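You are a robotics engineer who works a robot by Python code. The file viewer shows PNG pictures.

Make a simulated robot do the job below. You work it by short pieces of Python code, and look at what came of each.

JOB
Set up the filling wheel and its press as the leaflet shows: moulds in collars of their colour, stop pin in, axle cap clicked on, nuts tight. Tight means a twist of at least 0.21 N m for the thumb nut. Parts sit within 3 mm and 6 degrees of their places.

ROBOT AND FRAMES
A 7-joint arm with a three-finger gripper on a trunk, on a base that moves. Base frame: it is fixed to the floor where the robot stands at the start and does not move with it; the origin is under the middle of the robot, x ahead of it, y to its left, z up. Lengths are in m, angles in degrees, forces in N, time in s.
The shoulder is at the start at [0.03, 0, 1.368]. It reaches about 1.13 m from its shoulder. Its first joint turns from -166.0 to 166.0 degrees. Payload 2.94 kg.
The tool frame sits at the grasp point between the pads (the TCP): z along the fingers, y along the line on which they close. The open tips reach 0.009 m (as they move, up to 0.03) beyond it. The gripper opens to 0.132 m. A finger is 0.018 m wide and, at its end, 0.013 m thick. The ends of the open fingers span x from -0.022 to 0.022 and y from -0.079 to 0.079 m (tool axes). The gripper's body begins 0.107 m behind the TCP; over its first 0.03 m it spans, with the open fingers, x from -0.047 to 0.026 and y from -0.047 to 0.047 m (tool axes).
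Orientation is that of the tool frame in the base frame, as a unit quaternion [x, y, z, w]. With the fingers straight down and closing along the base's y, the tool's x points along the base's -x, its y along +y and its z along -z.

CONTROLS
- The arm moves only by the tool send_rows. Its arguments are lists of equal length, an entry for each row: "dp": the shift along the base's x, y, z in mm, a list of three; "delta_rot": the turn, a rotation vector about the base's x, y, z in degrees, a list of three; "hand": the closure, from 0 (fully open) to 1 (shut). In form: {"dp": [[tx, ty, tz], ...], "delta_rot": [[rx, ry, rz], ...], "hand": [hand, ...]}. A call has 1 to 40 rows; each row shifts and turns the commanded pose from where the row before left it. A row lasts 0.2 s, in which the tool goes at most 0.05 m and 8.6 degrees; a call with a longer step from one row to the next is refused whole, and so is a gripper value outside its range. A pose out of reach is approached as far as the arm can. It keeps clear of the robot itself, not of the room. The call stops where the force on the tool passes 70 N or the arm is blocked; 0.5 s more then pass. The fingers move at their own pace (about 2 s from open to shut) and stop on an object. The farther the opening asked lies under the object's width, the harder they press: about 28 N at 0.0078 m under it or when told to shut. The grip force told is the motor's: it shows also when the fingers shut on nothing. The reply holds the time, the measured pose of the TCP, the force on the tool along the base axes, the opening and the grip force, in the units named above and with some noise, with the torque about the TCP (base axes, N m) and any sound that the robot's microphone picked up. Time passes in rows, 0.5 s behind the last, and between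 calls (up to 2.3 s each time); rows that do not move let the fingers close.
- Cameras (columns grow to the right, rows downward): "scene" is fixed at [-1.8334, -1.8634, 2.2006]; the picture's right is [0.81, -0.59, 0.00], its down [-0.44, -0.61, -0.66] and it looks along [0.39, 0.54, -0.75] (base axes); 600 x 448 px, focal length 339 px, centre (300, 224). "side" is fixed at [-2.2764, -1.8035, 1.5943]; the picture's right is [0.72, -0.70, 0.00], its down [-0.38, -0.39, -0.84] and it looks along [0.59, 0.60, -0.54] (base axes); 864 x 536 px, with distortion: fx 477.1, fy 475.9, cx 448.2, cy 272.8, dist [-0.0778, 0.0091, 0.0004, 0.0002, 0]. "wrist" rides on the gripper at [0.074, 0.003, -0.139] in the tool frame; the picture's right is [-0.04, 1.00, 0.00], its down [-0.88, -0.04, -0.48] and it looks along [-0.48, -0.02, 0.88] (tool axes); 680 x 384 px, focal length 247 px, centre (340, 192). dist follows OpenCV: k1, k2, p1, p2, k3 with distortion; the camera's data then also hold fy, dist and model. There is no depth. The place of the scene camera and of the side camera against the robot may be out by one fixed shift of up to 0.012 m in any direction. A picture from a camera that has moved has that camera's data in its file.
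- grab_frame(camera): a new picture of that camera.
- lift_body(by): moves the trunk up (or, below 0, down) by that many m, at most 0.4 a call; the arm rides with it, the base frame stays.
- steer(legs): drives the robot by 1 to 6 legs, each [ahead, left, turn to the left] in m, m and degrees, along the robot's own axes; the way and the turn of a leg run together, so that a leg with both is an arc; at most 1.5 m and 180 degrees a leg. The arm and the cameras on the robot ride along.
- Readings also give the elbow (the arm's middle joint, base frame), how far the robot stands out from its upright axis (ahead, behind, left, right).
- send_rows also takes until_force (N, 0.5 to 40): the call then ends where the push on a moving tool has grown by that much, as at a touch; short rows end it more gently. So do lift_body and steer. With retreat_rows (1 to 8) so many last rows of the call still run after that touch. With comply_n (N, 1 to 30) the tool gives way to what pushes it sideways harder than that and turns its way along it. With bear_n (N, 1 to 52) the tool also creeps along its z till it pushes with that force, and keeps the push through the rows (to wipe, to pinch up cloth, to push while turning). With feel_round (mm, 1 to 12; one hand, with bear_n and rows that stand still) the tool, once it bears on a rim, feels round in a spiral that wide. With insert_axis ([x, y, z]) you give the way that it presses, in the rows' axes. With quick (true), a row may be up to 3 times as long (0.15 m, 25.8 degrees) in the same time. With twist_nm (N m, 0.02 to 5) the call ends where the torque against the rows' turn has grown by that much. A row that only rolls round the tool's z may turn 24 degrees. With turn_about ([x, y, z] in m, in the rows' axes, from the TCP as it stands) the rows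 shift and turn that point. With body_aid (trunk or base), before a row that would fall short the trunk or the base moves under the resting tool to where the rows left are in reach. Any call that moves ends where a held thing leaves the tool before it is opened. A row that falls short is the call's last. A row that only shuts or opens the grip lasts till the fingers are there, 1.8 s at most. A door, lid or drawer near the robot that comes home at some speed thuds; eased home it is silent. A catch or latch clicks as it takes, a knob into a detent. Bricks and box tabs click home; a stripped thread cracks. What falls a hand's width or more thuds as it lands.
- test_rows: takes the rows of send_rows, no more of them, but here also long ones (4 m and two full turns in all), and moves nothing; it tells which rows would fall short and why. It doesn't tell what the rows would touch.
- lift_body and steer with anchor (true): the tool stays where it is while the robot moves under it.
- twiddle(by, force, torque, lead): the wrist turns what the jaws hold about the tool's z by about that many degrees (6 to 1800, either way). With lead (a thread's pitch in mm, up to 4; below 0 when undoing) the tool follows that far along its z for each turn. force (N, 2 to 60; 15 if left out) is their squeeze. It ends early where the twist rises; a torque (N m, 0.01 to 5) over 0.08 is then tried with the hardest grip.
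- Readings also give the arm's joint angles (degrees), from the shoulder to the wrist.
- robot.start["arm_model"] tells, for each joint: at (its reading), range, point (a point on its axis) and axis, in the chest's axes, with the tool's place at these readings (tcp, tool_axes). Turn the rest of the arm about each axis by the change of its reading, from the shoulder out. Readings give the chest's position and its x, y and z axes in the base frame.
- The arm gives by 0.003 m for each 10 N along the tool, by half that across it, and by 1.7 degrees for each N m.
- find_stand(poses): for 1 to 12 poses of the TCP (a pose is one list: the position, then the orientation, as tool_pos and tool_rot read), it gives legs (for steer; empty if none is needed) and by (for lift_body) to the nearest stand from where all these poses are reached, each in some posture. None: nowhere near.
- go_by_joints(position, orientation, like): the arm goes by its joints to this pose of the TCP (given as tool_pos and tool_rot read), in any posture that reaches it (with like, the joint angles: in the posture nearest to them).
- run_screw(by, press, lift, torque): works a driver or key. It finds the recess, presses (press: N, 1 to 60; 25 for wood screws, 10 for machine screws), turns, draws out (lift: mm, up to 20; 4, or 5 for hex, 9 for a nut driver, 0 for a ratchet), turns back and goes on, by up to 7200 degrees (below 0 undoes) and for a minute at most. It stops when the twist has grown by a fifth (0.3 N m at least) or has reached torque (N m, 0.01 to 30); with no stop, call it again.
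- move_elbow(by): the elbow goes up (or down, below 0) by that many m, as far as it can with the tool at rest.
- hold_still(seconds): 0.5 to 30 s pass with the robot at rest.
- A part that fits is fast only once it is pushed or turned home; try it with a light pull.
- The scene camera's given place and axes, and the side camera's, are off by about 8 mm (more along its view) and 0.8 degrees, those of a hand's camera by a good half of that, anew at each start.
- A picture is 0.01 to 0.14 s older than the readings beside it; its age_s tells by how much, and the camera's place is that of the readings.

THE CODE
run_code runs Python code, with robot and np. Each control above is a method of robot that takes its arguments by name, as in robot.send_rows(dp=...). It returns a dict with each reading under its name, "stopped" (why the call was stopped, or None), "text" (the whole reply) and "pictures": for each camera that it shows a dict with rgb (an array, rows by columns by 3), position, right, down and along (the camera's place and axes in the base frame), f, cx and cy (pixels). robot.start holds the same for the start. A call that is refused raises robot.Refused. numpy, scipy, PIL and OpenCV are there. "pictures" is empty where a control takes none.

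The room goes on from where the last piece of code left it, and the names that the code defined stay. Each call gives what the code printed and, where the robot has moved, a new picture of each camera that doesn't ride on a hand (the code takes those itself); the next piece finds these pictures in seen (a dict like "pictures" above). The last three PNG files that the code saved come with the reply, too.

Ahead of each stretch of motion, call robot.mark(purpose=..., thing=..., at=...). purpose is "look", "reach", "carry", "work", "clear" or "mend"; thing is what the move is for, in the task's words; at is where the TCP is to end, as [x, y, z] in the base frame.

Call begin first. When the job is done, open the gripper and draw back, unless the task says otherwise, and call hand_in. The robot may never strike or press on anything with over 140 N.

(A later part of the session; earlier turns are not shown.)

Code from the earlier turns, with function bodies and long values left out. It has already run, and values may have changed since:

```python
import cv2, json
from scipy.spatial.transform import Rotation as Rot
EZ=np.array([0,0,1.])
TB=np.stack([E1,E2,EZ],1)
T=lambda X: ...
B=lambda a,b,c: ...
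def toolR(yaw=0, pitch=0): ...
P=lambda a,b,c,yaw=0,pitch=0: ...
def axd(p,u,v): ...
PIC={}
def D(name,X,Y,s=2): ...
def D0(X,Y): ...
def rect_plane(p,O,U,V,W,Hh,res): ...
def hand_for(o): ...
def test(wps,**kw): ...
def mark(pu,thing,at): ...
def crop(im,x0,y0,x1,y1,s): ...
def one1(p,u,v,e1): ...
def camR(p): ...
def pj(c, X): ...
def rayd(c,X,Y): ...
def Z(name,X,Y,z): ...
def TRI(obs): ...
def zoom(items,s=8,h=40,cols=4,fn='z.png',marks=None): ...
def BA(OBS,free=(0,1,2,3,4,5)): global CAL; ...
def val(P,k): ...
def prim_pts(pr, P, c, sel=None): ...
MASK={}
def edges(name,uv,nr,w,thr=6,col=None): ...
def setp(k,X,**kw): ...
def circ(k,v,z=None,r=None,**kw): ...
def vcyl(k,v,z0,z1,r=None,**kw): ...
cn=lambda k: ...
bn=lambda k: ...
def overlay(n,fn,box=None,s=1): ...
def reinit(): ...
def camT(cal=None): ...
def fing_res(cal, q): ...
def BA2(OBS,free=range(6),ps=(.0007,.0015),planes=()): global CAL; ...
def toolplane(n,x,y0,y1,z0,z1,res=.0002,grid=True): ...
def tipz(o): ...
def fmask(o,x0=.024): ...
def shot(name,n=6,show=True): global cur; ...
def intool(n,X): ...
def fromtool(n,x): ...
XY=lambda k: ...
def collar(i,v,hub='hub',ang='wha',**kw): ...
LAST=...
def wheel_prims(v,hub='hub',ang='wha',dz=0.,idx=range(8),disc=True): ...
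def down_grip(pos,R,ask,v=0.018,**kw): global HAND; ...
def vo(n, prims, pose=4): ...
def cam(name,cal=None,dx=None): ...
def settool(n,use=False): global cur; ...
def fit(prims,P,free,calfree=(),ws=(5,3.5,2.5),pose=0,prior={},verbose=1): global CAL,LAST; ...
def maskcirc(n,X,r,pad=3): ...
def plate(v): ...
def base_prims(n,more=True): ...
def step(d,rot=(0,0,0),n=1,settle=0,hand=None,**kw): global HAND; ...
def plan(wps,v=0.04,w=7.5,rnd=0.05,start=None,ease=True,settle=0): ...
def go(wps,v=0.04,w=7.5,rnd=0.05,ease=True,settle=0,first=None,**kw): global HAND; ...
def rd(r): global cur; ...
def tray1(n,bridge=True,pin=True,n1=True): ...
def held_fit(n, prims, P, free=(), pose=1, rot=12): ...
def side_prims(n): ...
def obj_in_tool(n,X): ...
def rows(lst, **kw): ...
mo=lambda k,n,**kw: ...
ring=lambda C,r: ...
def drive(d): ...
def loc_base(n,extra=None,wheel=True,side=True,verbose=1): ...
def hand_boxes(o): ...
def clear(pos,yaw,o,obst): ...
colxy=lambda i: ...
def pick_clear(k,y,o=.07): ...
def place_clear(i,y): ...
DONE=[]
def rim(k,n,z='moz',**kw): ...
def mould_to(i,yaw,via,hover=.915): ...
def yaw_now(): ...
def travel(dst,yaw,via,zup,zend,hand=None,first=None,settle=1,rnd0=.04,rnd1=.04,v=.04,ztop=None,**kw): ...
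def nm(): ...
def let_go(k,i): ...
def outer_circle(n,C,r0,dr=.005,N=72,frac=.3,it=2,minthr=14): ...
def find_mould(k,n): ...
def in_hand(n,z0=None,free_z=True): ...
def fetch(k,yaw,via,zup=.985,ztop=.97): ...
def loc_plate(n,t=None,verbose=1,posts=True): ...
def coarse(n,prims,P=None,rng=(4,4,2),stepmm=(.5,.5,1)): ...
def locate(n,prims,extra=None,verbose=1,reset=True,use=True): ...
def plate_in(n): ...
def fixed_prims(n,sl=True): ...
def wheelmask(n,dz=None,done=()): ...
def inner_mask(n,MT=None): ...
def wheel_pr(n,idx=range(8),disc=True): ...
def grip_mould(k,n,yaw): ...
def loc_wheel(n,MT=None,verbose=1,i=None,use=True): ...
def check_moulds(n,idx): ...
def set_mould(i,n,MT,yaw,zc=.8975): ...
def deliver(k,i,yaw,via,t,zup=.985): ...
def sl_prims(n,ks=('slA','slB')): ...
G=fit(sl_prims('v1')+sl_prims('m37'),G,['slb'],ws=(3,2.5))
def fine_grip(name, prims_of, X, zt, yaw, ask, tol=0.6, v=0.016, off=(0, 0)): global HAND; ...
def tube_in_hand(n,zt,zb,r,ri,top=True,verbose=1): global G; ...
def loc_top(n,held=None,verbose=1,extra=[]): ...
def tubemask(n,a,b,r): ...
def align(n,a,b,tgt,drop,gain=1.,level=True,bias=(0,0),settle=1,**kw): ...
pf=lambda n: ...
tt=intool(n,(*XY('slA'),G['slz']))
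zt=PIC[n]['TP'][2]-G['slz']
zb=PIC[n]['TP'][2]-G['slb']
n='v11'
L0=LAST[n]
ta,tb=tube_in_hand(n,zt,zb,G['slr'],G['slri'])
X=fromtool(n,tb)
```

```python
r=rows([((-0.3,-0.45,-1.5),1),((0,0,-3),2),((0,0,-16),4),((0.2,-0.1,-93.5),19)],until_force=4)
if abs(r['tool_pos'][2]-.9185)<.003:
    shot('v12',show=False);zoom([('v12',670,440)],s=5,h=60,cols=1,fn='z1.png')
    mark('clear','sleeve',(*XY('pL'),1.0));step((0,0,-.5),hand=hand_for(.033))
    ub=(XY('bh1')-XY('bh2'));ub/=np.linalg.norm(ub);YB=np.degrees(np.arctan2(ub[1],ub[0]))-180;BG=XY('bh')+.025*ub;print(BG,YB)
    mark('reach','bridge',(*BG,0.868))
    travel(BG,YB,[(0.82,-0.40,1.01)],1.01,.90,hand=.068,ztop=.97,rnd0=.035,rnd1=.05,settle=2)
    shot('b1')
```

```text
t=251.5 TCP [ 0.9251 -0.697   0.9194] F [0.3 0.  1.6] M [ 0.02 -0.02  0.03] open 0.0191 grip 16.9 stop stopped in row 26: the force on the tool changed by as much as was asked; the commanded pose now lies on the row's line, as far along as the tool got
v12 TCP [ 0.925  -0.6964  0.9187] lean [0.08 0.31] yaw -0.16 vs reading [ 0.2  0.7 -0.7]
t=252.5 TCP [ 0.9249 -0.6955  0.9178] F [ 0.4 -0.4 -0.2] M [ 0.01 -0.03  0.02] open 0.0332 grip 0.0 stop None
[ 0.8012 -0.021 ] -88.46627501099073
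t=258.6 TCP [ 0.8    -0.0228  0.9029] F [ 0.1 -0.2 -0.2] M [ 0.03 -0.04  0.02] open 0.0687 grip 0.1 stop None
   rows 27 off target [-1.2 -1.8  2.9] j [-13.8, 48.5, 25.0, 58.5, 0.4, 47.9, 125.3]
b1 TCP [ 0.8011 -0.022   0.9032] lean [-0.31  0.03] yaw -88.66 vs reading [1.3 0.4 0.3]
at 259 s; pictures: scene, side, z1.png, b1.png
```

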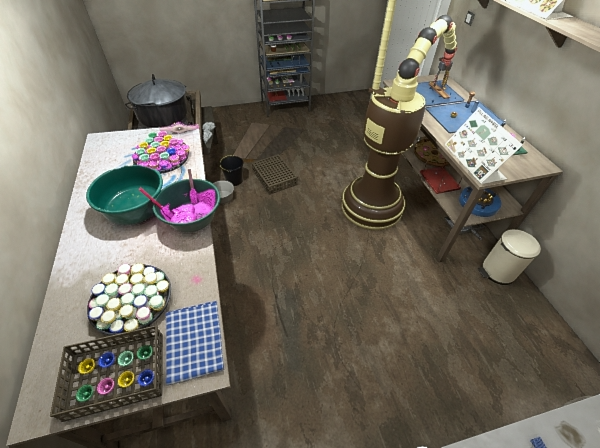

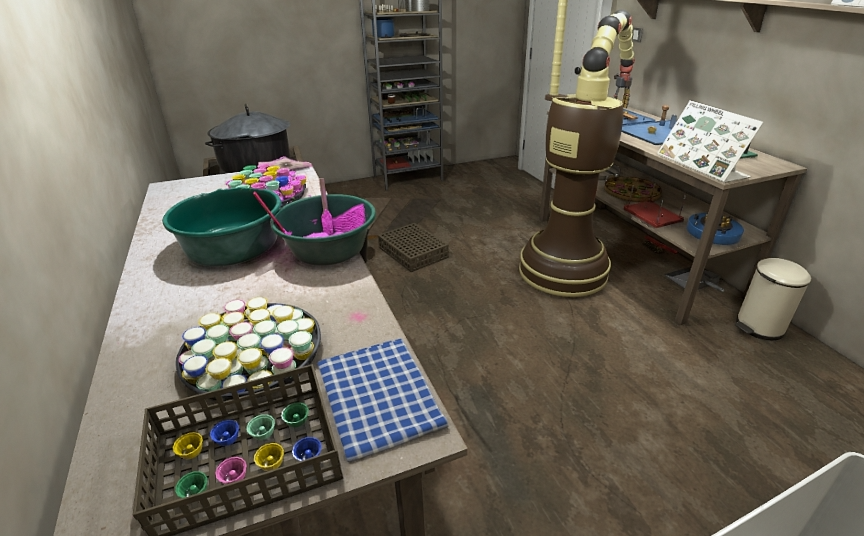

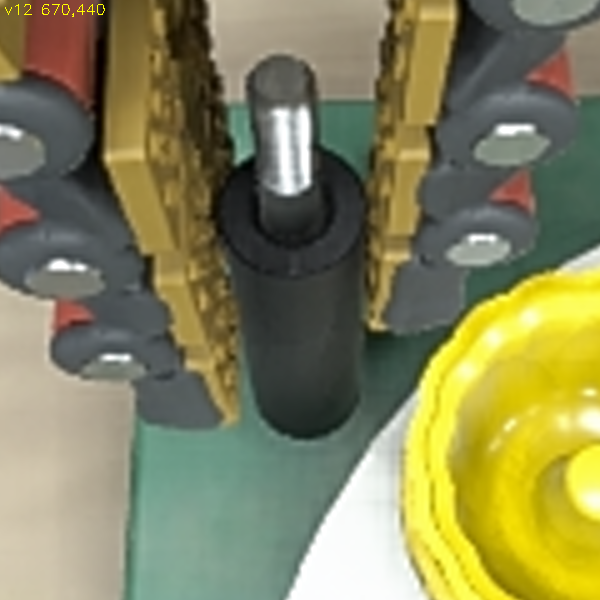

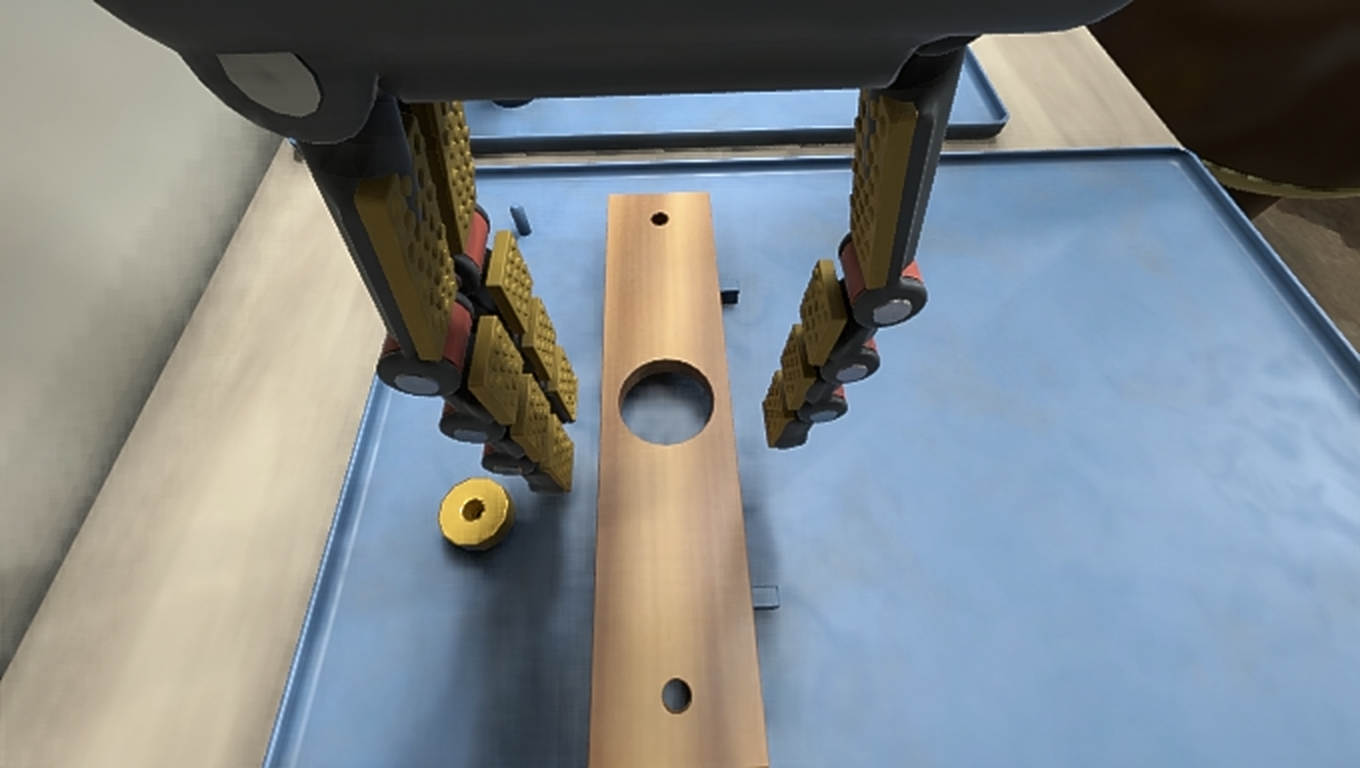

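```python
def bridge_prims(v,k='B',end=True):
    def pt(a,b): return lambda P:(P[k+'x']+val(P,a)*np.cos(P[k+'a']*10)-val(P,b)*np.sin(P[k+'a']*10),P[k+'y']+val(P,a)*np.sin(P[k+'a']*10)+val(P,b)*np.cos(P[k+'a']*10),P[k+'z'])
    def hole(a,r,n,id): f=pt(a,0.);return dict(t='circ',id=id,x=lambda P:f(P)[0],y=lambda P:f(P)[1],z=k+'z',r=r,v=v,n=n)
    ng=lambda s:(lambda P:-P[s])
    pr=[hole(0.,'bhr',40,'ctr'),hole('Bh','bh2r',16,'hL'),hole(ng('Bh'),'bh2r',16,'hR')]
    return pr,[dict(t='line',id='e1',a=pt('Bl','Bw'),b=pt(ng('Bl'),'Bw'),v=v,n=30),dict(t='line',id='e2',a=pt('Bl',ng('Bw')),b=pt(ng('Bl'),ng('Bw')),v=v,n=30),dict(t='line',id='eR',a=pt(ng('Bl'),'Bw'),b=pt(ng('Bl'),ng('Bw')),v=v,n=10)]
G.update(Bx=G['bhx'],By=G['bhy'],Bz=G['brz'],Ba=np.radians(YB+180)/10,Bh=.108,Bw=.028,Bl=.128)
n='b1';hs,es=bridge_prims([n]);locate(n,hs+es[:2])
G['Bl']=np.linalg.norm(Z(n,659,192.5,G['Bz'])[:2]-XY('B'))
G=fit(hs+es+bridge_prims(['p5','p4','w1','s1'])[0],G,['Bx','By','Ba','Bz','Bh','Bw','Bl','bhr','bh2r'],pose=1,ws=(3,2.5),verbose=2);settool(n,True)
YB=np.degrees(G['Ba']*10)-180;ub=np.array([np.cos(G['Ba']*10),np.sin(G['Ba']*10)]);BG=XY('B')+.025*ub
print('nut1',Z(n,473,510,G['n1z']),XY('n1'),'post spacing',np.linalg.norm(XY('pL')-XY('pR')))
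down_grip((*BG,0.868),toolR(YB),0.047,v=.016)
n='b2';shot(n)
```

```text
points 132, rms 0.81
{'b1': [-0.98, -0.57, 0.07, 0.02, 0.02, -0.0]}
b1 located TCP [ 0.8001 -0.0225  0.9033] lean [-0.32  0.05] yaw -88.66
Bx=0.8028(0.2) By=-0.0455(0.2) Ba=0.1598(0.1) Bz=0.8499(0.3) Bh=0.1081(0.1) Bw=0.0277(0.1) Bl=0.1280(0.3) bhr=0.0205(0.0) bh2r=0.0047(0.0)
ctr/b1:40:0.36 hL/b1:16:0.87 hR/b1:16:0.52 e1/b1:30:0.53 e2/b1:30:0.54 eR/b1:10:0.55 ctr/p5:40:0.22 ctr/p4:40:0.32 ctr/w1:31:0.38 hL/p5:16:0.32 hL/w1:9:0.20 hL/s1:3:1.10 hR/p5:16:0.44 hR/p4:16:0.39 hR/w1:16:0.34 hR/s1:4:1.21
{'b1': [-0.14, -0.11, -0.48, 0.01, 0.0, 0.01], 'p4': [-0.19, -0.27, -0.35, -0.02, 0.01, 0.01], 'p5': [-0.02, -0.03, 0.23, 0.01, -0.0, -0.0], 's1': [-0.02, 0.21, 0.5, 0.01, 0.0, -0.0], 'w1': [0.38, 0.2, 0.09, 0.01, -0.01, 0.0]}
b1 located TCP [ 0.8009 -0.0221  0.9027] lean [-0.31  0.04] yaw -88.65
nut1 [ 0.8807 -0.0017  0.8418] [ 0.8794 -0.0033] post spacing 0.2172336728585541
t=260.7 TCP [ 0.8043 -0.0195  0.8663] F [-0.1  0.1  0. ] M [-0.06 -0.   -0.05] open 0.056 grip 23.2 stop None
b2 TCP [ 0.8045 -0.0196  0.8662] lean [ 0.15 -0.06] yaw -88.54 vs reading [ 0.2 -0.1 -0.1]
at 261 s; pictures: scene, side, b2.png
```

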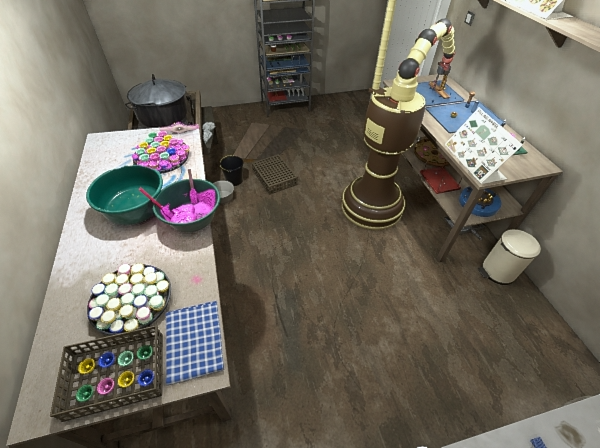

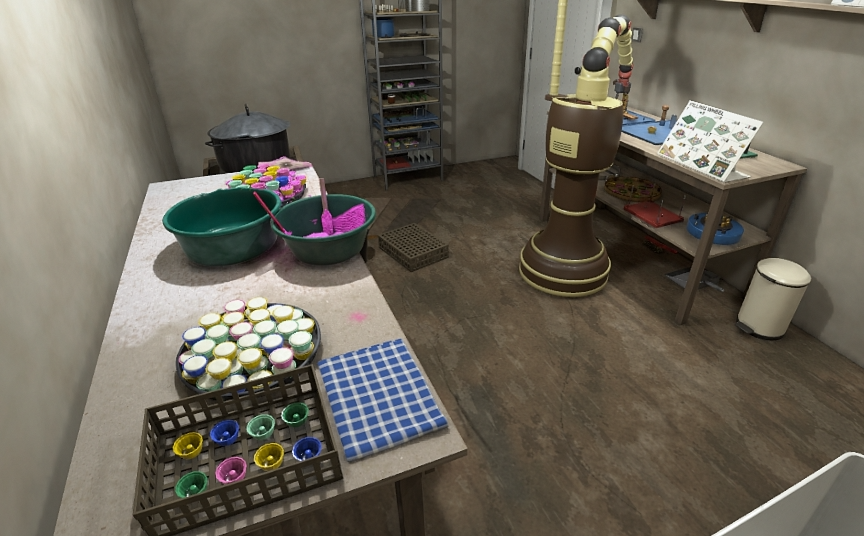

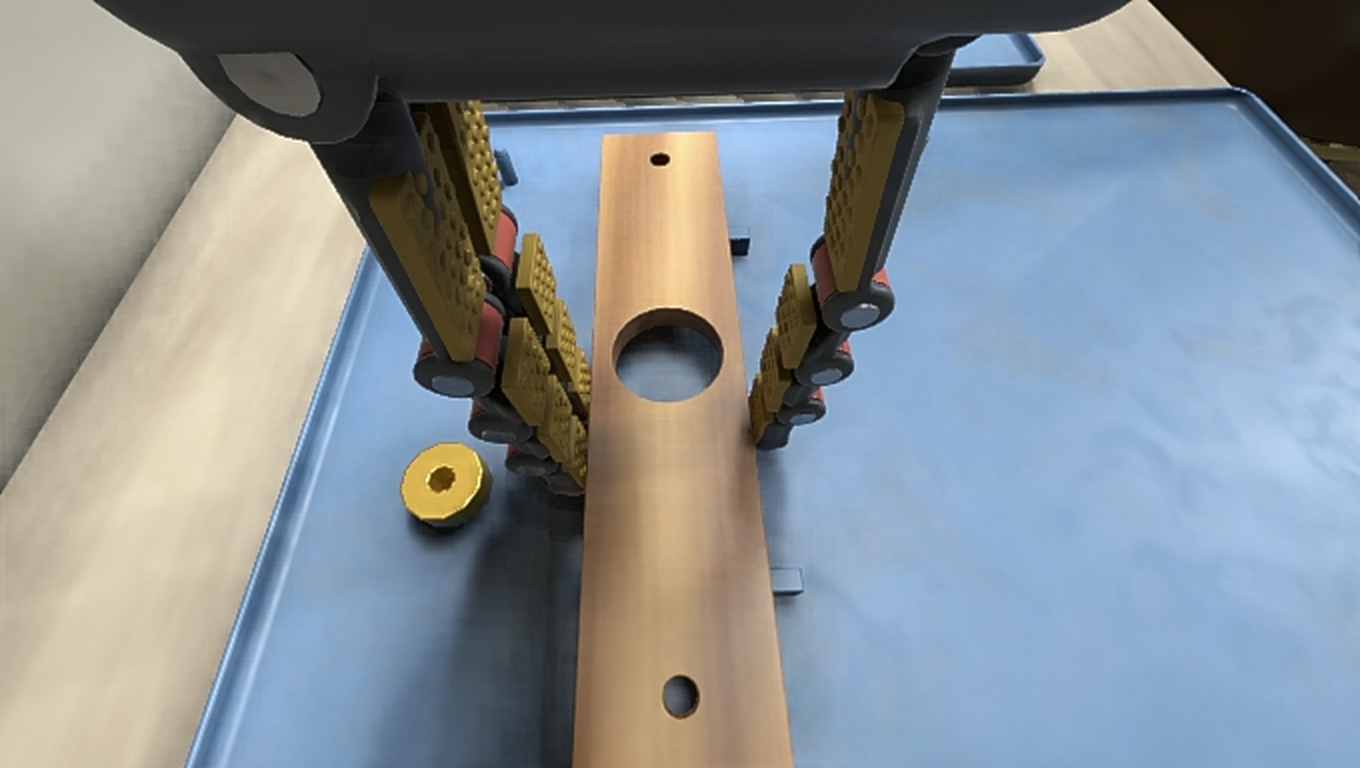

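```python
def bridge_in_hand(n,prev=None):
    global G
    Q=dict(G);a=n+'@';PIC[a]=dict(PIC[n]);MASK[a]=MASK[n].copy()
    MASK[a]&=1-maskcirc(n,[fromtool(n,(x,0,.0163)) for x in(-.15,.1)],.0262,0)
    C=fromtool(n,(-.026,0,.0163) if prev is None else prev[1]);ax=PIC[n]['TR'][:,0];Q.update(Bx=C[0],By=C[1],Bz=C[2],Ba=np.arctan2(ax[1],ax[0])/10)
    hs,es=bridge_prims([a]);d=coarse(a,hs+es,Q,rng=(3,3,2));Q['Bx']-=d[0];Q['By']-=d[1];Q['Bz']-=d[2]
    Q=fit(hs+es,Q,['Bx','By','Bz','Ba'],ws=(4,3),verbose=0);PIC[a]['dx']=PIC[a].get('dx',np.zeros(6)).copy()
    Q=fit(hs+es,Q,[],pose=15,ws=(3,2.5),verbose=2)
    u=np.array([np.cos(Q['Ba']*10),np.sin(Q['Ba']*10),0]);C=np.array([Q['Bx'],Q['By'],Q['Bz']]);o=[intool(a,C+s*Q['Bh']*u) for s in(1,0,-1)];nr=PIC[a]['TR'].T@-EZ
    print('    holes in tool L,C,R',[(q*1000).round(1) for q in o],'normal',np.degrees(nr[:2]).round(2));return o+[nr]
BH=bridge_in_hand('b2')
up=XY('pL')-XY('pR');YP=np.degrees(np.arctan2(up[1],up[0]))-180;MID=(XY('pL')+XY('pR'))/2;Rm=TB.T@toolR(YP).as_matrix();BT=MID-(Rm@BH[1])[:2];print(YP,BT)
mark('carry','bridge',(*BT,0.94))
travel(BT,YP,[],1.01,.983,rnd0=.06,rnd1=.02,settle=3,ztop=1.01)
n='b3';shot(n)
```

```text
ctr/b2@:40:0.41 hL/b2@:16:1.20 hR/b2@:16:0.40 e1/b2@:27:0.62 e2/b2@:24:0.51 eR/b2@:10:0.52
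{'b2@': [0.44, 0.17, -0.17, -0.07, 0.15, -0.0]}
    holes in tool L,C,R [array([82.4, -0.3, 17.6]), array([-25.7,   0. ,  17.8]), array([-133.8,    0.4,   18.1])] normal [0.13 0.01]
-91.71617656766246 [ 0.9236 -0.7778]
t=267.4 TCP [ 0.9232 -0.7775  0.9829] F [ 0.   0.1 -1.1] M [ 0.01  0.02 -0.01] open 0.056 grip 23.1 stop None
   rows 30 off target [-0.4  0.2 -0.1] j [47.1, 49.5, 19.2, 52.8, 0.4, 58.3, 67.3]
b3 TCP [ 0.9219 -0.7779  0.9842] lean [0.13 0.22] yaw -91.58 vs reading [-1.3  0.1  1.3]
at 267 s; pictures: scene, side, b3.png
```

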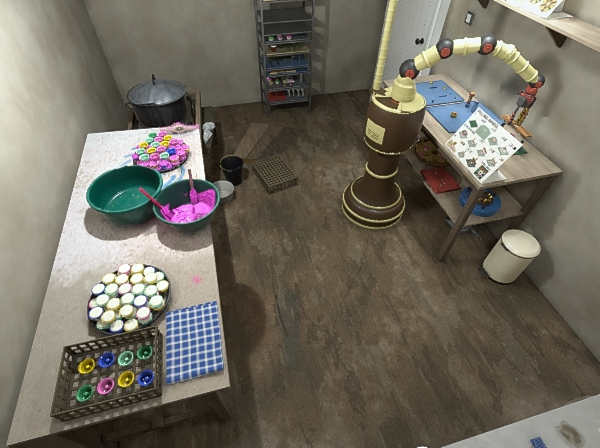

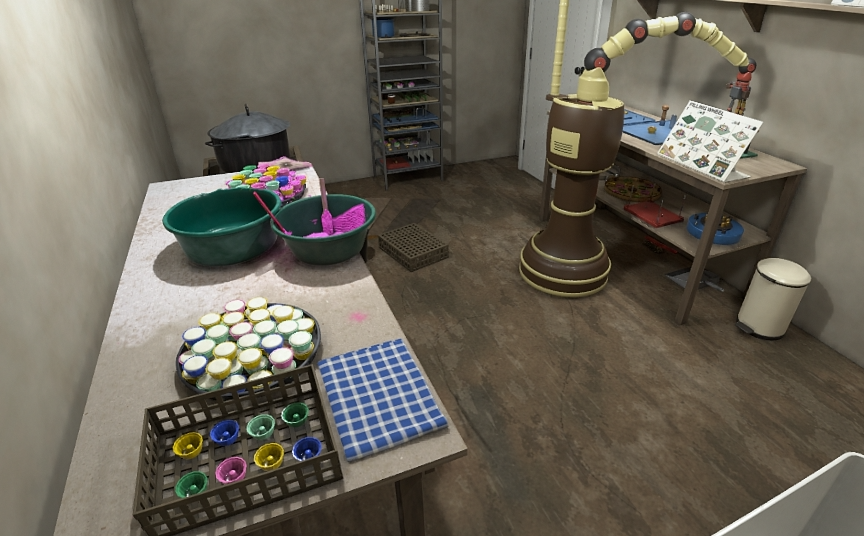

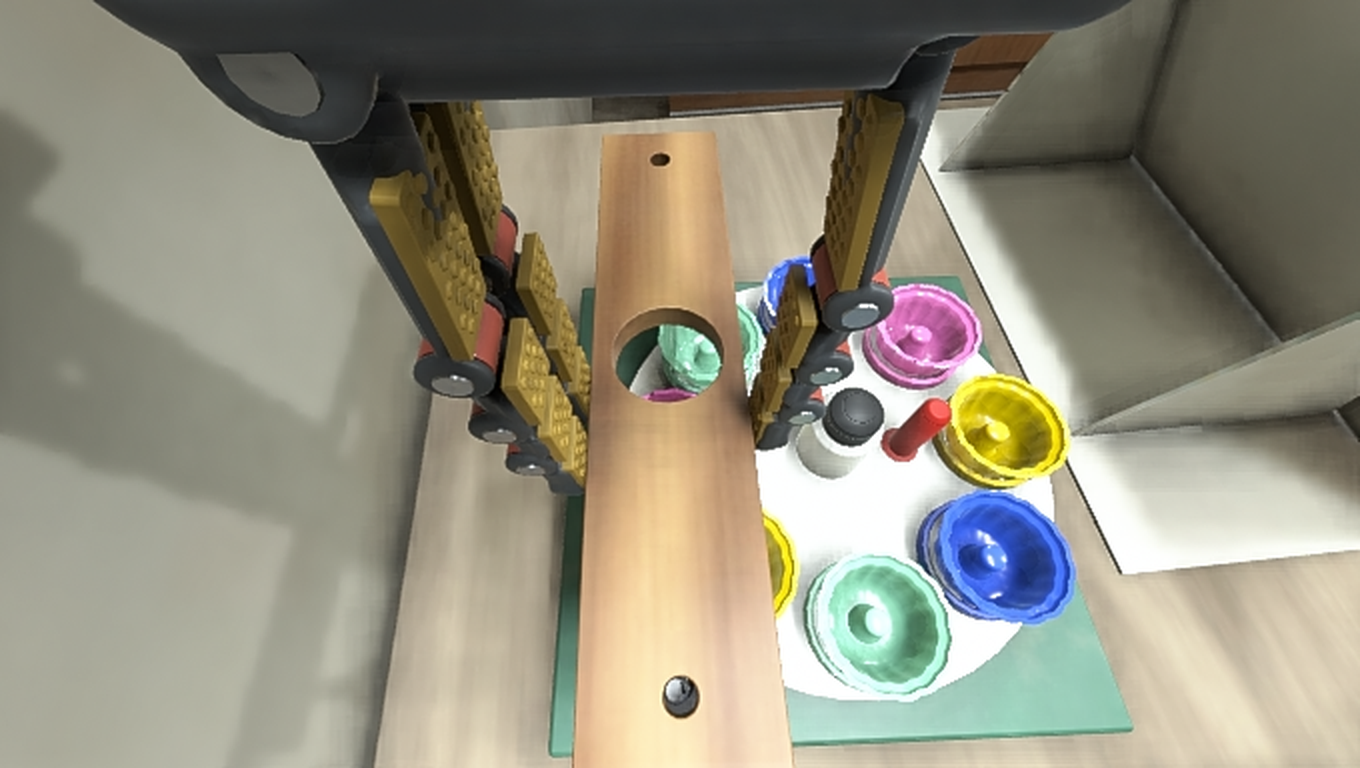

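```python
def bmask(n):
    m=np.zeros((768,1360),np.uint8);Pn=np.array([(x,y,z) for x in(-.156,.104) for y in(-.029,.029) for z in(.017,.032)]);cv2.fillConvexPoly(m,cv2.convexHull(pj(camT(),Pn).astype(np.int32)),1);return cv2.dilate(m,np.ones((5,5),np.uint8))
def bridge_state(n):
    global BH
    locate(n,[dict(p,n=60) for p in plate([n])],wheelmask(n,done=DONE)|bmask(n),2);L0=LAST[n]
    BH=bridge_in_hand(n,BH);nr=BH[3];th=.014
    L=fromtool(n,BH[0]+th*nr);R=fromtool(n,BH[2]+th*nr);eL=(L[:2]-XY('pL'))*1000;eR=(R[:2]-XY('pR'))*1000
    print('    left hole',L,eL.round(2),'right hole',R,eR.round(2),'normal',np.degrees((PIC[n]['TR']@nr)[:2]).round(2))
    LAST[n]=L0+LAST[n+'@']+[pj(cam(n),ring((*XY('pL'),.942),.003))];return L,R,eL,eR
L,R,eL,eR=bridge_state('b3')
zoom([('b3',680,696),('b3',660,159)],s=20,h=15,cols=2,marks=LAST,fn='z1.png');overlay('b3','o.png',(520,100,1160,768),1)
```

```text
plN/b3:18:0.66 plF/b3:30:0.47 plR/b3:5:0.22 plL/b3:35:0.54
{'b3': [0.22, 0.68, -0.99, 0.02, -0.02, 0.01]}
b3 located TCP [ 0.9222 -0.7772  0.9832] lean [0.14 0.24] yaw -91.57
ctr/b3@:39:0.62 hL/b3@:16:1.03 hR/b3@:16:0.43 e1/b3@:27:0.53 e2/b3@:24:0.52 eR/b3@:10:0.45
{'b3@': [0.61, 1.81, -2.31, -0.43, 0.1, -0.03]}
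    holes in tool L,C,R [array([82.4, -0.5, 17.3]), array([-25.7,   0.1,  17.7]), array([-133.8,    0.7,   18.1])] normal [ 0.21 -0.04]
    left hole [ 0.924  -0.6947  0.9522] [-2.04  0.21] right hole [ 0.9192 -0.9108  0.9505] [-0.34  1.27] normal [0.11 0.45]
at 267 s; pictures: z1.png, o.png
```

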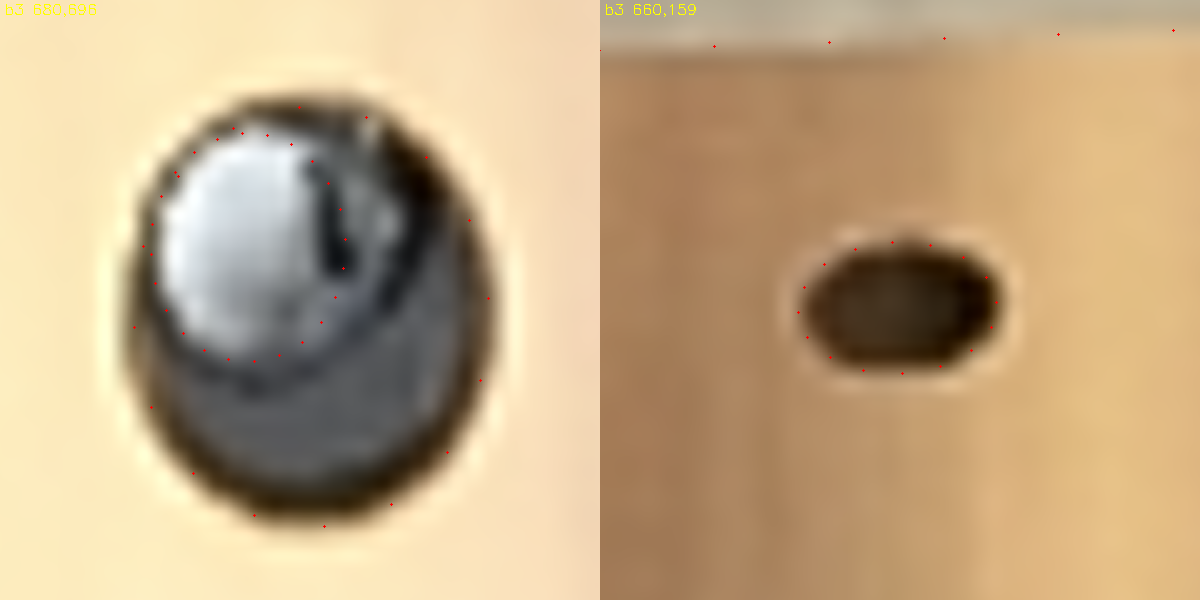

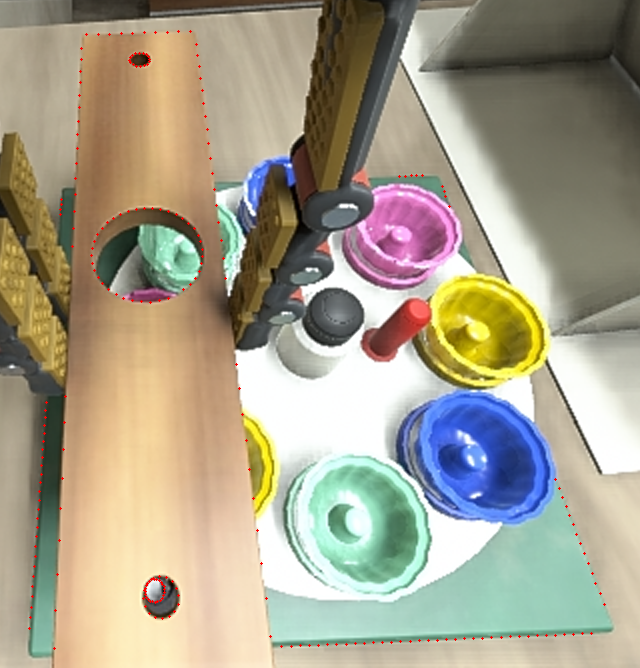

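```python
def bridge_fix(n,L,R,gain,drop,settle=1):
    TP=PIC[n]['TP'];nr=PIC[n]['TR']@BH[3];rv=np.cross(nr,-EZ);a=np.arctan2(*(XY('pL')-XY('pR'))[::-1])-np.arctan2(*(L-R)[1::-1]);rv[2]=a
    M=TP+Rot.from_rotvec(rv).apply((L+R)/2-TP);d=(MID-M[:2])*1000;print('    shift',d.round(2),'rot',np.degrees(rv).round(2));return d*gain,np.degrees(rv)*gain
d,rv=bridge_fix('b3',L,R,.75,5)
rows([((*d,-5),2,rv),((0,0,0),1)])
shot('b4',show=False);L,R,eL,eR=bridge_state('b4');d,rv=bridge_fix('b4',L,R,1,0)
zoom([('b4',680,696)],s=20,h=15,cols=1,marks=LAST,fn='z1.png')
```

```text
shift [ 1.45 -0.49] rot [-0.45  0.11 -0.44]
t=268.2 TCP [ 0.9246 -0.7783  0.9781] F [-1.1 -0.4 -0.3] M [ 0.03 -0.04 -0.02] open 0.056 grip 23.2 stop None
b4 TCP [ 0.9227 -0.7787  0.9781] lean [-0.13 -0.23] yaw -92.01 vs reading [-1.9  0.4 -0. ]
plN/b4:16:1.02 plF/b4:30:0.35 plR/b4:5:0.82 plL/b4:35:0.48
{'b4': [0.3, 1.12, -0.25, 0.0, -0.0, -0.02]}
b4 located TCP [ 0.923  -0.7776  0.9778] lean [-0.13 -0.23] yaw -92.03
ctr/b4@:39:0.60 hL/b4@:16:0.84 hR/b4@:16:0.36 e1/b4@:27:0.71 e2/b4@:24:0.66 eR/b4@:10:0.44
{'b4@': [-0.24, 1.08, -0.2, 0.02, -0.2, -0.02]}
    holes in tool L,C,R [array([82.4, -0.4, 17.3]), array([-25.7,   0.1,  17.7]), array([-133.8,    0.6,   18.1])] normal [ 0.21 -0.07]
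    left hole [ 0.9254 -0.6954  0.9462] [-0.71 -0.46] right hole [ 0.9187 -0.9114  0.9462] [-0.86  0.64] normal [-0.19 -0.02]
    shift [ 0.65 -0.1 ] rot [ 0.02 -0.19  0.05]
at 268 s; pictures: scene, side, z1.png
```

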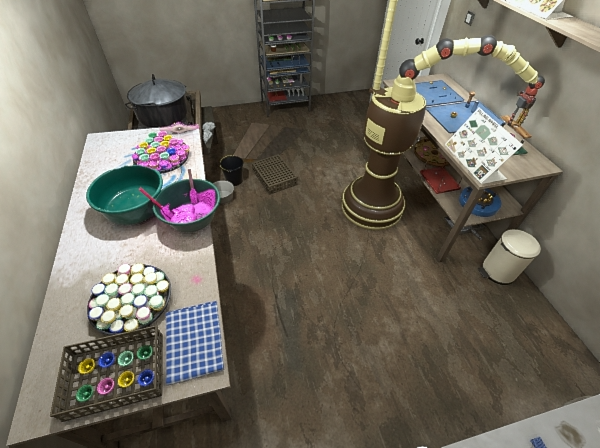

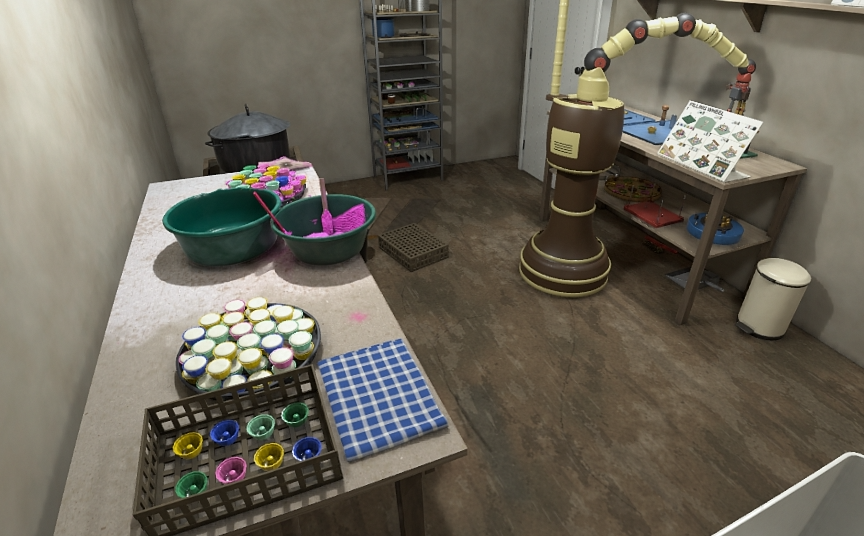

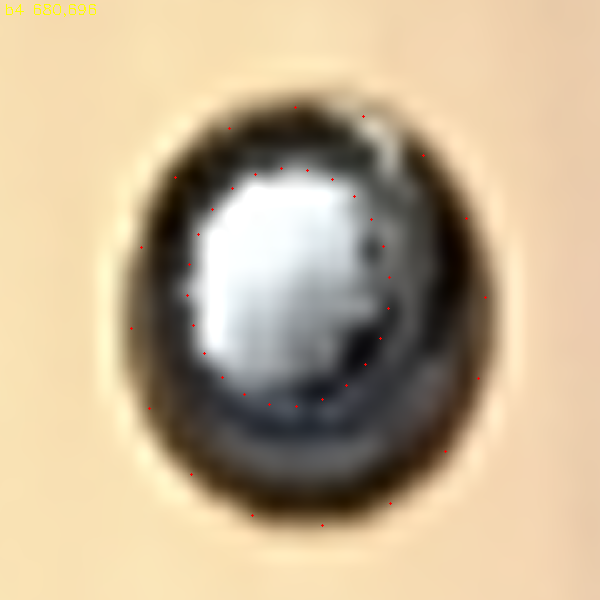

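```python
r=rows([((0.8,-0.1,-1.2),1),((0,0,-6),3),((0.1,0,-32),8)],until_force=4)
shot('b5')
```

```text
t=269.9 TCP [ 0.9254 -0.7787  0.9714] F [ 0.3  0.3 -2. ] M [ 0.07 -0.01 -0.03] open 0.056 grip 22.8 stop stopped in row 6: the force on the tool changed by as much as was asked; the commanded pose now lies on the row's line, as far along as the tool got
b5 TCP [ 0.9234 -0.7772  0.9709] lean [-0.17 -0.06] yaw -92.09 vs reading [-1.3  2.2 -0.5]
at 270 s; pictures: scene, side, b5.png
```

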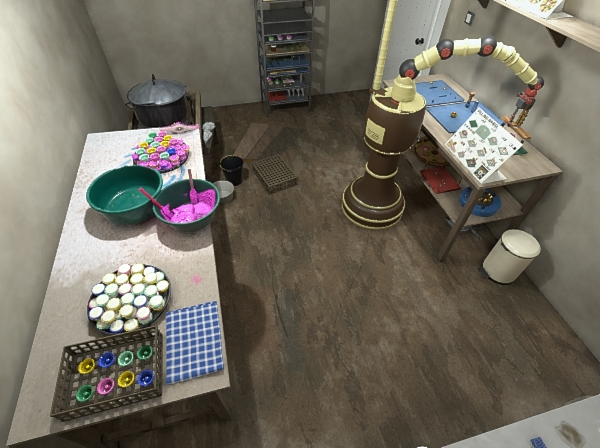

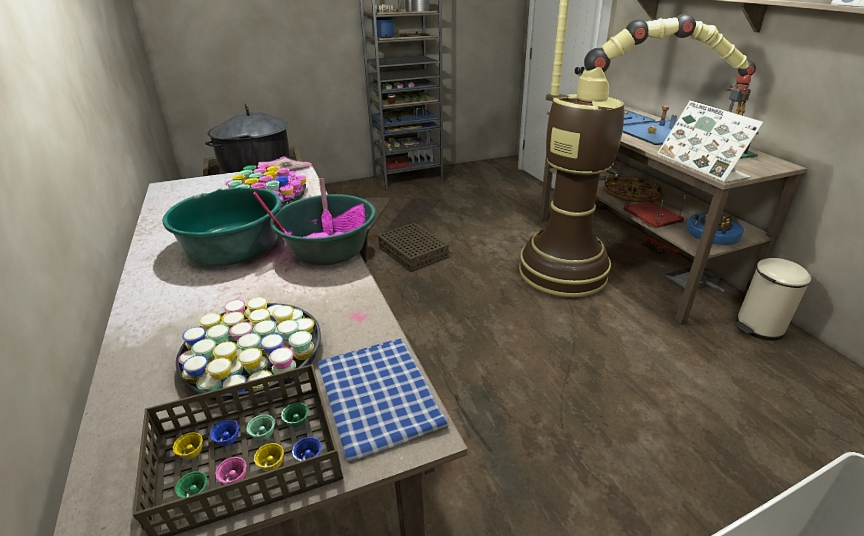

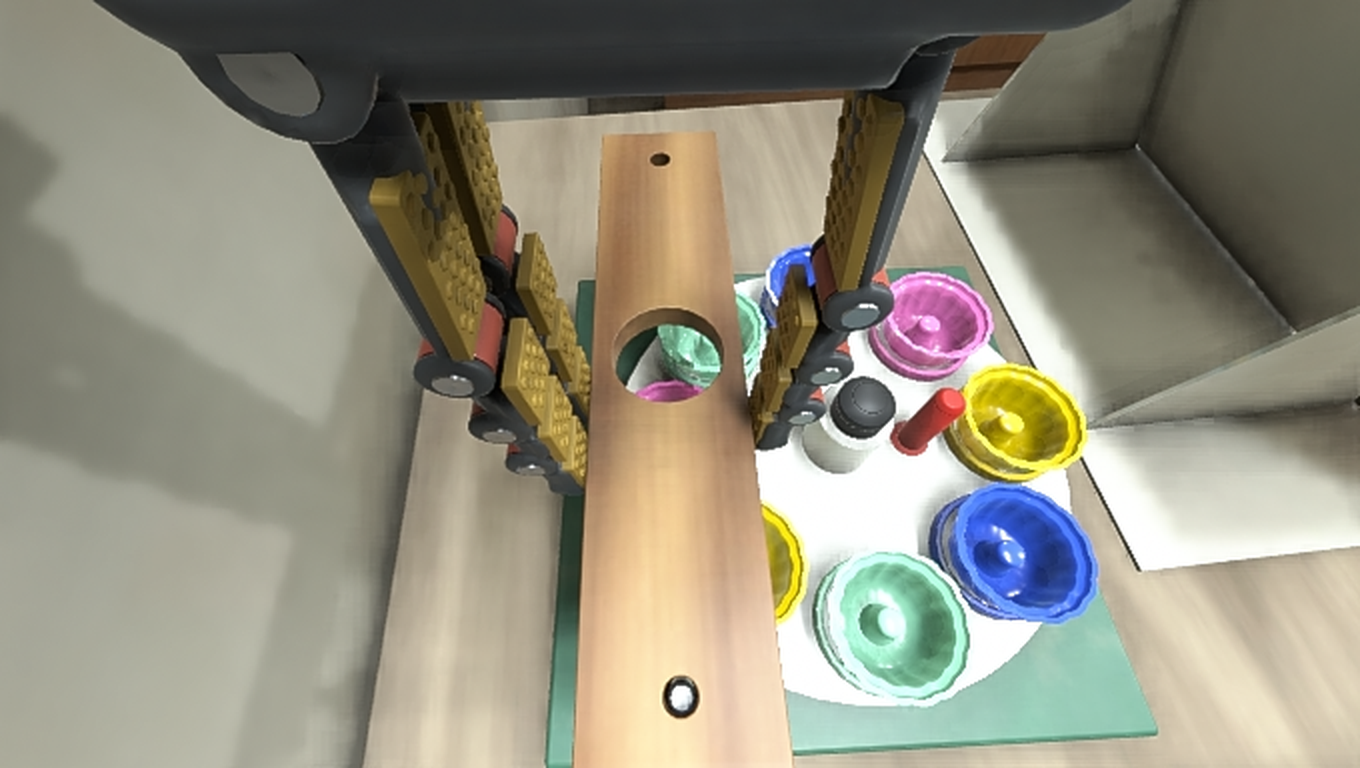

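```python
L,R,eL,eR=bridge_state('b5');d,rv=bridge_fix('b5',L,R,1,0)
zoom([('b5',680,696),('b5',660,159),('b5',668,355)],s=14,h=16,cols=3,marks=LAST,fn='z1.png')
# independent check of the right post and of the bridge's thickness
print(TRI({'m37':(1210,115),'m33':(709,127),'m17':(622,205),'m21':(156,245),'v11':(1135,473),'v6':(660,354)}),XY('pR'))
Q=dict(G);C=(L+R)/2;Q.update(ux=C[0],uy=C[1],uz=C[2]);Q=fit([circ('u',['b5'],r='bhr',side='far',lim=.6,n=60)],Q,['uz'],ws=(6,4,3),verbose=2);print('thickness',fromtool('b5',BH[1])[2]-Q['uz'])
```

```text
plN/b5:15:0.49 plF/b5:29:0.36 plR/b5:6:1.11 plL/b5:36:0.47
{'b5': [0.32, -0.94, -0.22, -0.04, -0.01, 0.03]}
b5 located TCP [ 0.9238 -0.7782  0.9707] lean [-0.17 -0.1 ] yaw -92.06
ctr/b5@:39:0.59 hL/b5@:16:0.89 hR/b5@:16:0.26 e1/b5@:27:0.39 e2/b5@:24:0.62 eR/b5@:10:0.33
{'b5@': [-0.29, -0.75, -0.4, -0.11, -0.23, 0.03]}
    holes in tool L,C,R [array([82.3, -0.4, 17.5]), array([-25.8,   0.1,  17.8]), array([-133.8,    0.6,   18.1])] normal [ 0.17 -0.06]
    left hole [ 0.9262 -0.696   0.9391] [ 0.13 -1.06] right hole [ 0.9194 -0.912   0.9388] [-0.15  0.05] normal [-0.22  0.07]
    shift [-0.15  0.54] rot [-0.07 -0.22  0.08]
[ 0.9191 -0.9113  0.9422] [ 0.9196 -0.912 ]
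uz=0.9416(0.1)
u/b5:18:0.59
thickness 0.011393346920669956
at 270 s; pictures: z1.png
```

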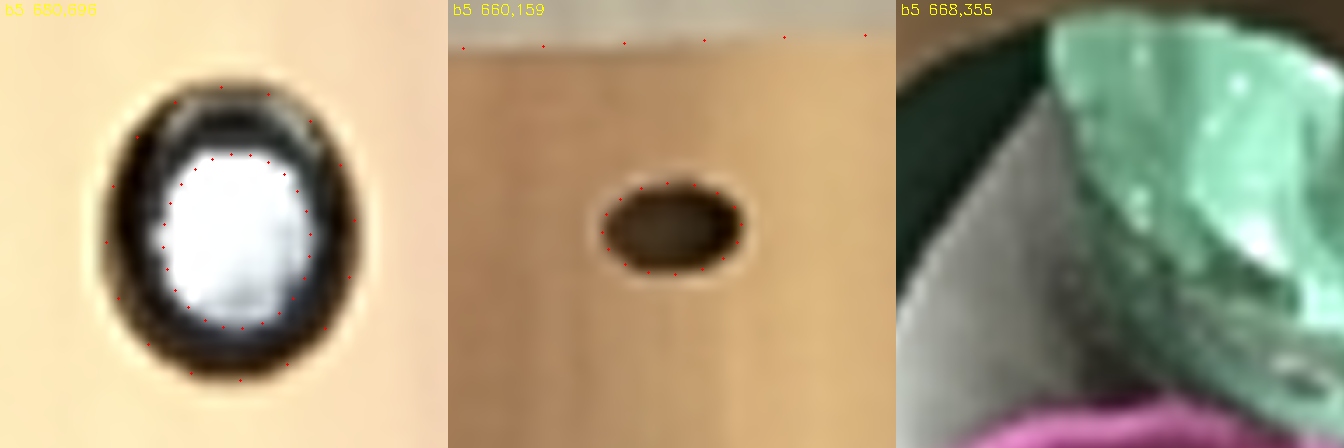

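```python
import inspect
shot('b6',True)
L,R,eL,eR=bridge_state('b6')
overlay('b6','ov.png')
```

```text
b6 TCP [ 0.9234 -0.7772  0.9709] lean [-0.17 -0.06] yaw -92.09 vs reading [0.1 1.1 0.2]
plN/b6:15:0.54 plF/b6:29:0.38 plR/b6:6:1.10 plL/b6:36:0.47
{'b6': [0.32, -0.95, -0.22, -0.04, -0.01, 0.03]}
b6 located TCP [ 0.9238 -0.7782  0.9707] lean [-0.17 -0.1 ] yaw -92.06
ctr/b6@:40:0.59 hL/b6@:16:0.90 hR/b6@:16:0.27 e1/b6@:27:0.38 e2/b6@:24:0.62 eR/b6@:10:0.36
{'b6@': [-0.37, -0.74, -0.42, -0.12, -0.25, 0.03]}
    holes in tool L,C,R [array([82.3, -0.4, 17.4]), array([-25.7,   0.1,  17.8]), array([-133.8,    0.6,   18.1])] normal [ 0.18 -0.09]
    left hole [ 0.9262 -0.6959  0.9391] [ 0.13 -1.06] right hole [ 0.9194 -0.912   0.9388] [-0.15  0.05] normal [-0.25  0.08]
at 270 s; pictures: b6.png, ov.png
```

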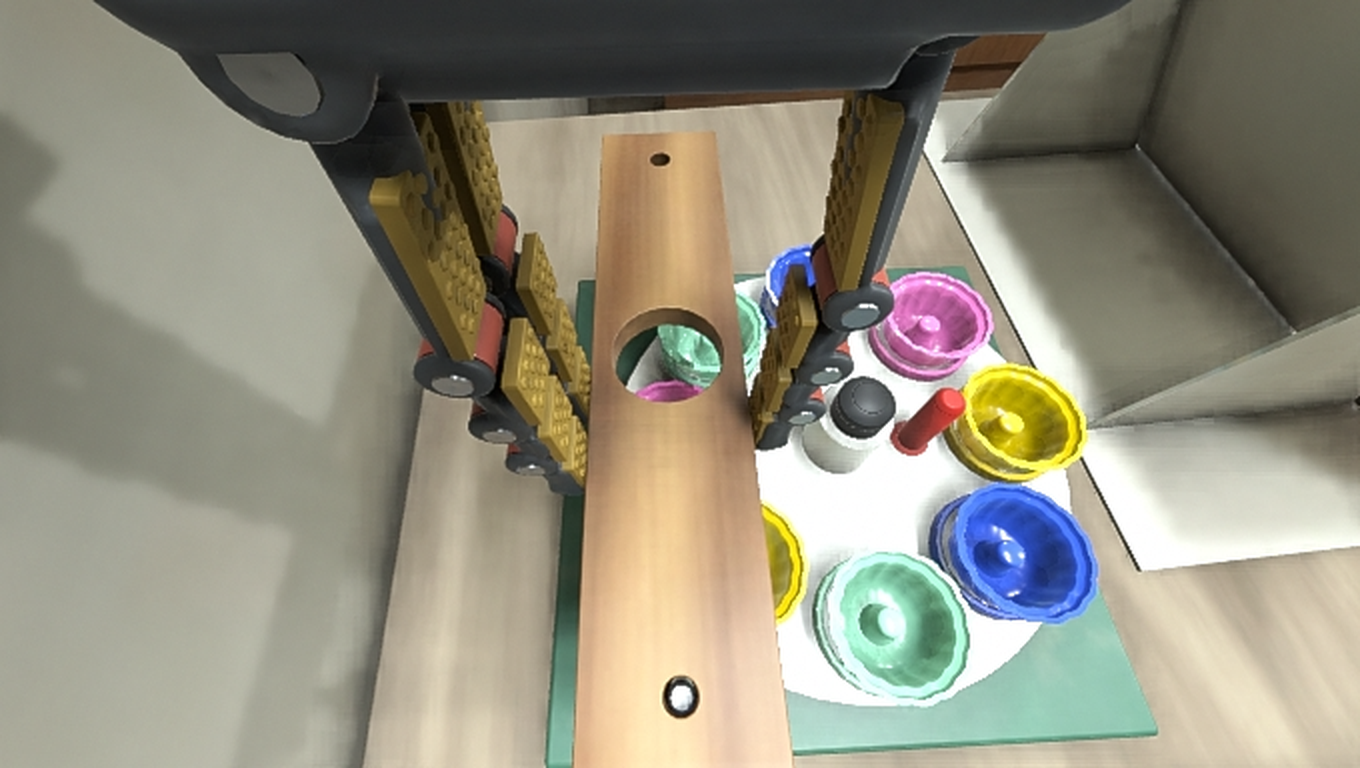

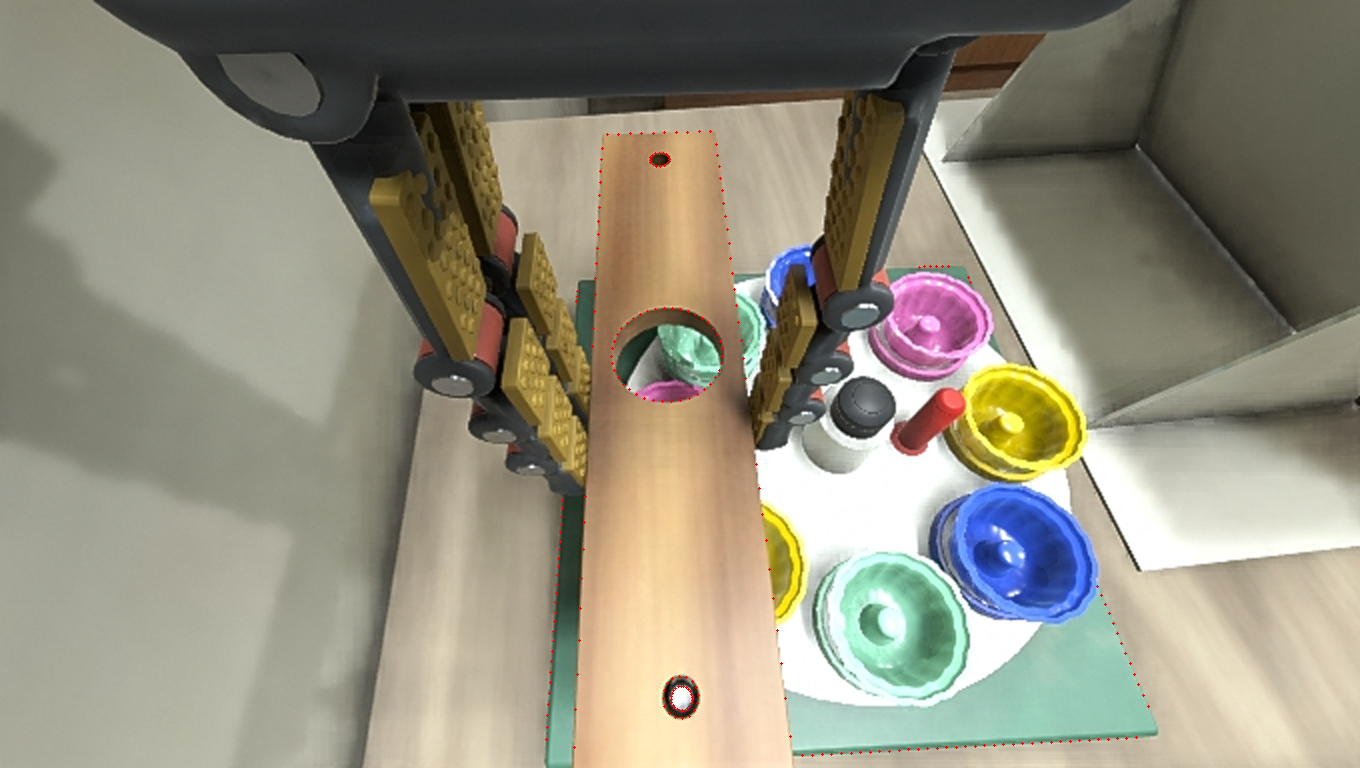

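```python
zoom([('b6',681,696),('b6',660,160)],s=14,h=20,cols=2,fn='z.png')
r=robot.grab_frame(camera='scene');print(r.keys())
print(r['text'])
```

```text
dict_keys(['stopped', 'text', 'taken', 'pictures'])
taken
at 270 s; pictures: z.png
```

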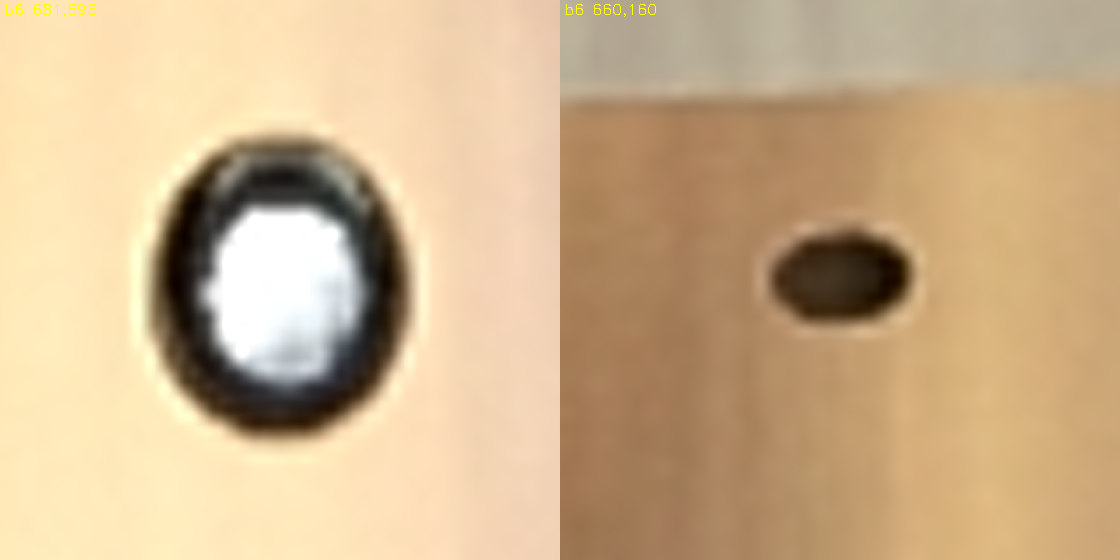

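```python
mark('carry','wooden bridge',(0.9237,-0.7774,0.938))
r=rows([((-0.1,0.8,0.3),1),((0,0,0),1),((0,0,-6),3),((0,0,-21),5),((0,0,-8),4)],until_force=5)
print(r['text'])
shot('b7',True)
```

```text
t=272.5 TCP [ 0.9256 -0.7776  0.9513] F [-1.5  0.1 -0.9] M [ 0.04 -0.01 -0.01] open 0.0556 grip 22.8 stop stopped in row 10: the force on the tool changed by as much as was asked; the commanded pose now lies on the row's line, as far along as the tool got
clock: 272.5
tool_pos: [0.5557, -1.0736, 0.9513]
tool_rot: [0.842, 0.539, -0.002, -0.002]
ft_force: [-1.3, 0.7, -0.9]
moment: [0.03, -0.02, -0.01]
opening: 0.0556
grip_force: 22.8
joint angles: [46.8, 52.1, 19.6, 51.6, -0.2, 56.6, 68.3]
elbow: [0.2969, -0.8027, 1.418]
joints allow a turn about the tool's z of: [100.0, -240.0]
trunk travel left (down, up): [-0.313, 0.227]
robot x, y, heading: [-0.0072, -0.5118, 0.4]
stands out: [0.627, 0.283, 0.27, 0.631]
chest position: [-0.0038, -0.5158, 1.2486]
chest axes: [[1.0, 0.0073, -0.005], [-0.0073, 1.0, 0.004], [0.005, -0.0039, 1.0]]
stopped in row 10: the force on the tool changed by as much as was asked; the commanded pose now lies on the row's line, as far along as the tool got
b7 TCP [ 0.9239 -0.7765  0.9519] lean [-0.25 -0.21] yaw -92.05 vs reading [-1.1  1.7  0.6]
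at 272 s; pictures: scene, side, b7.png
```

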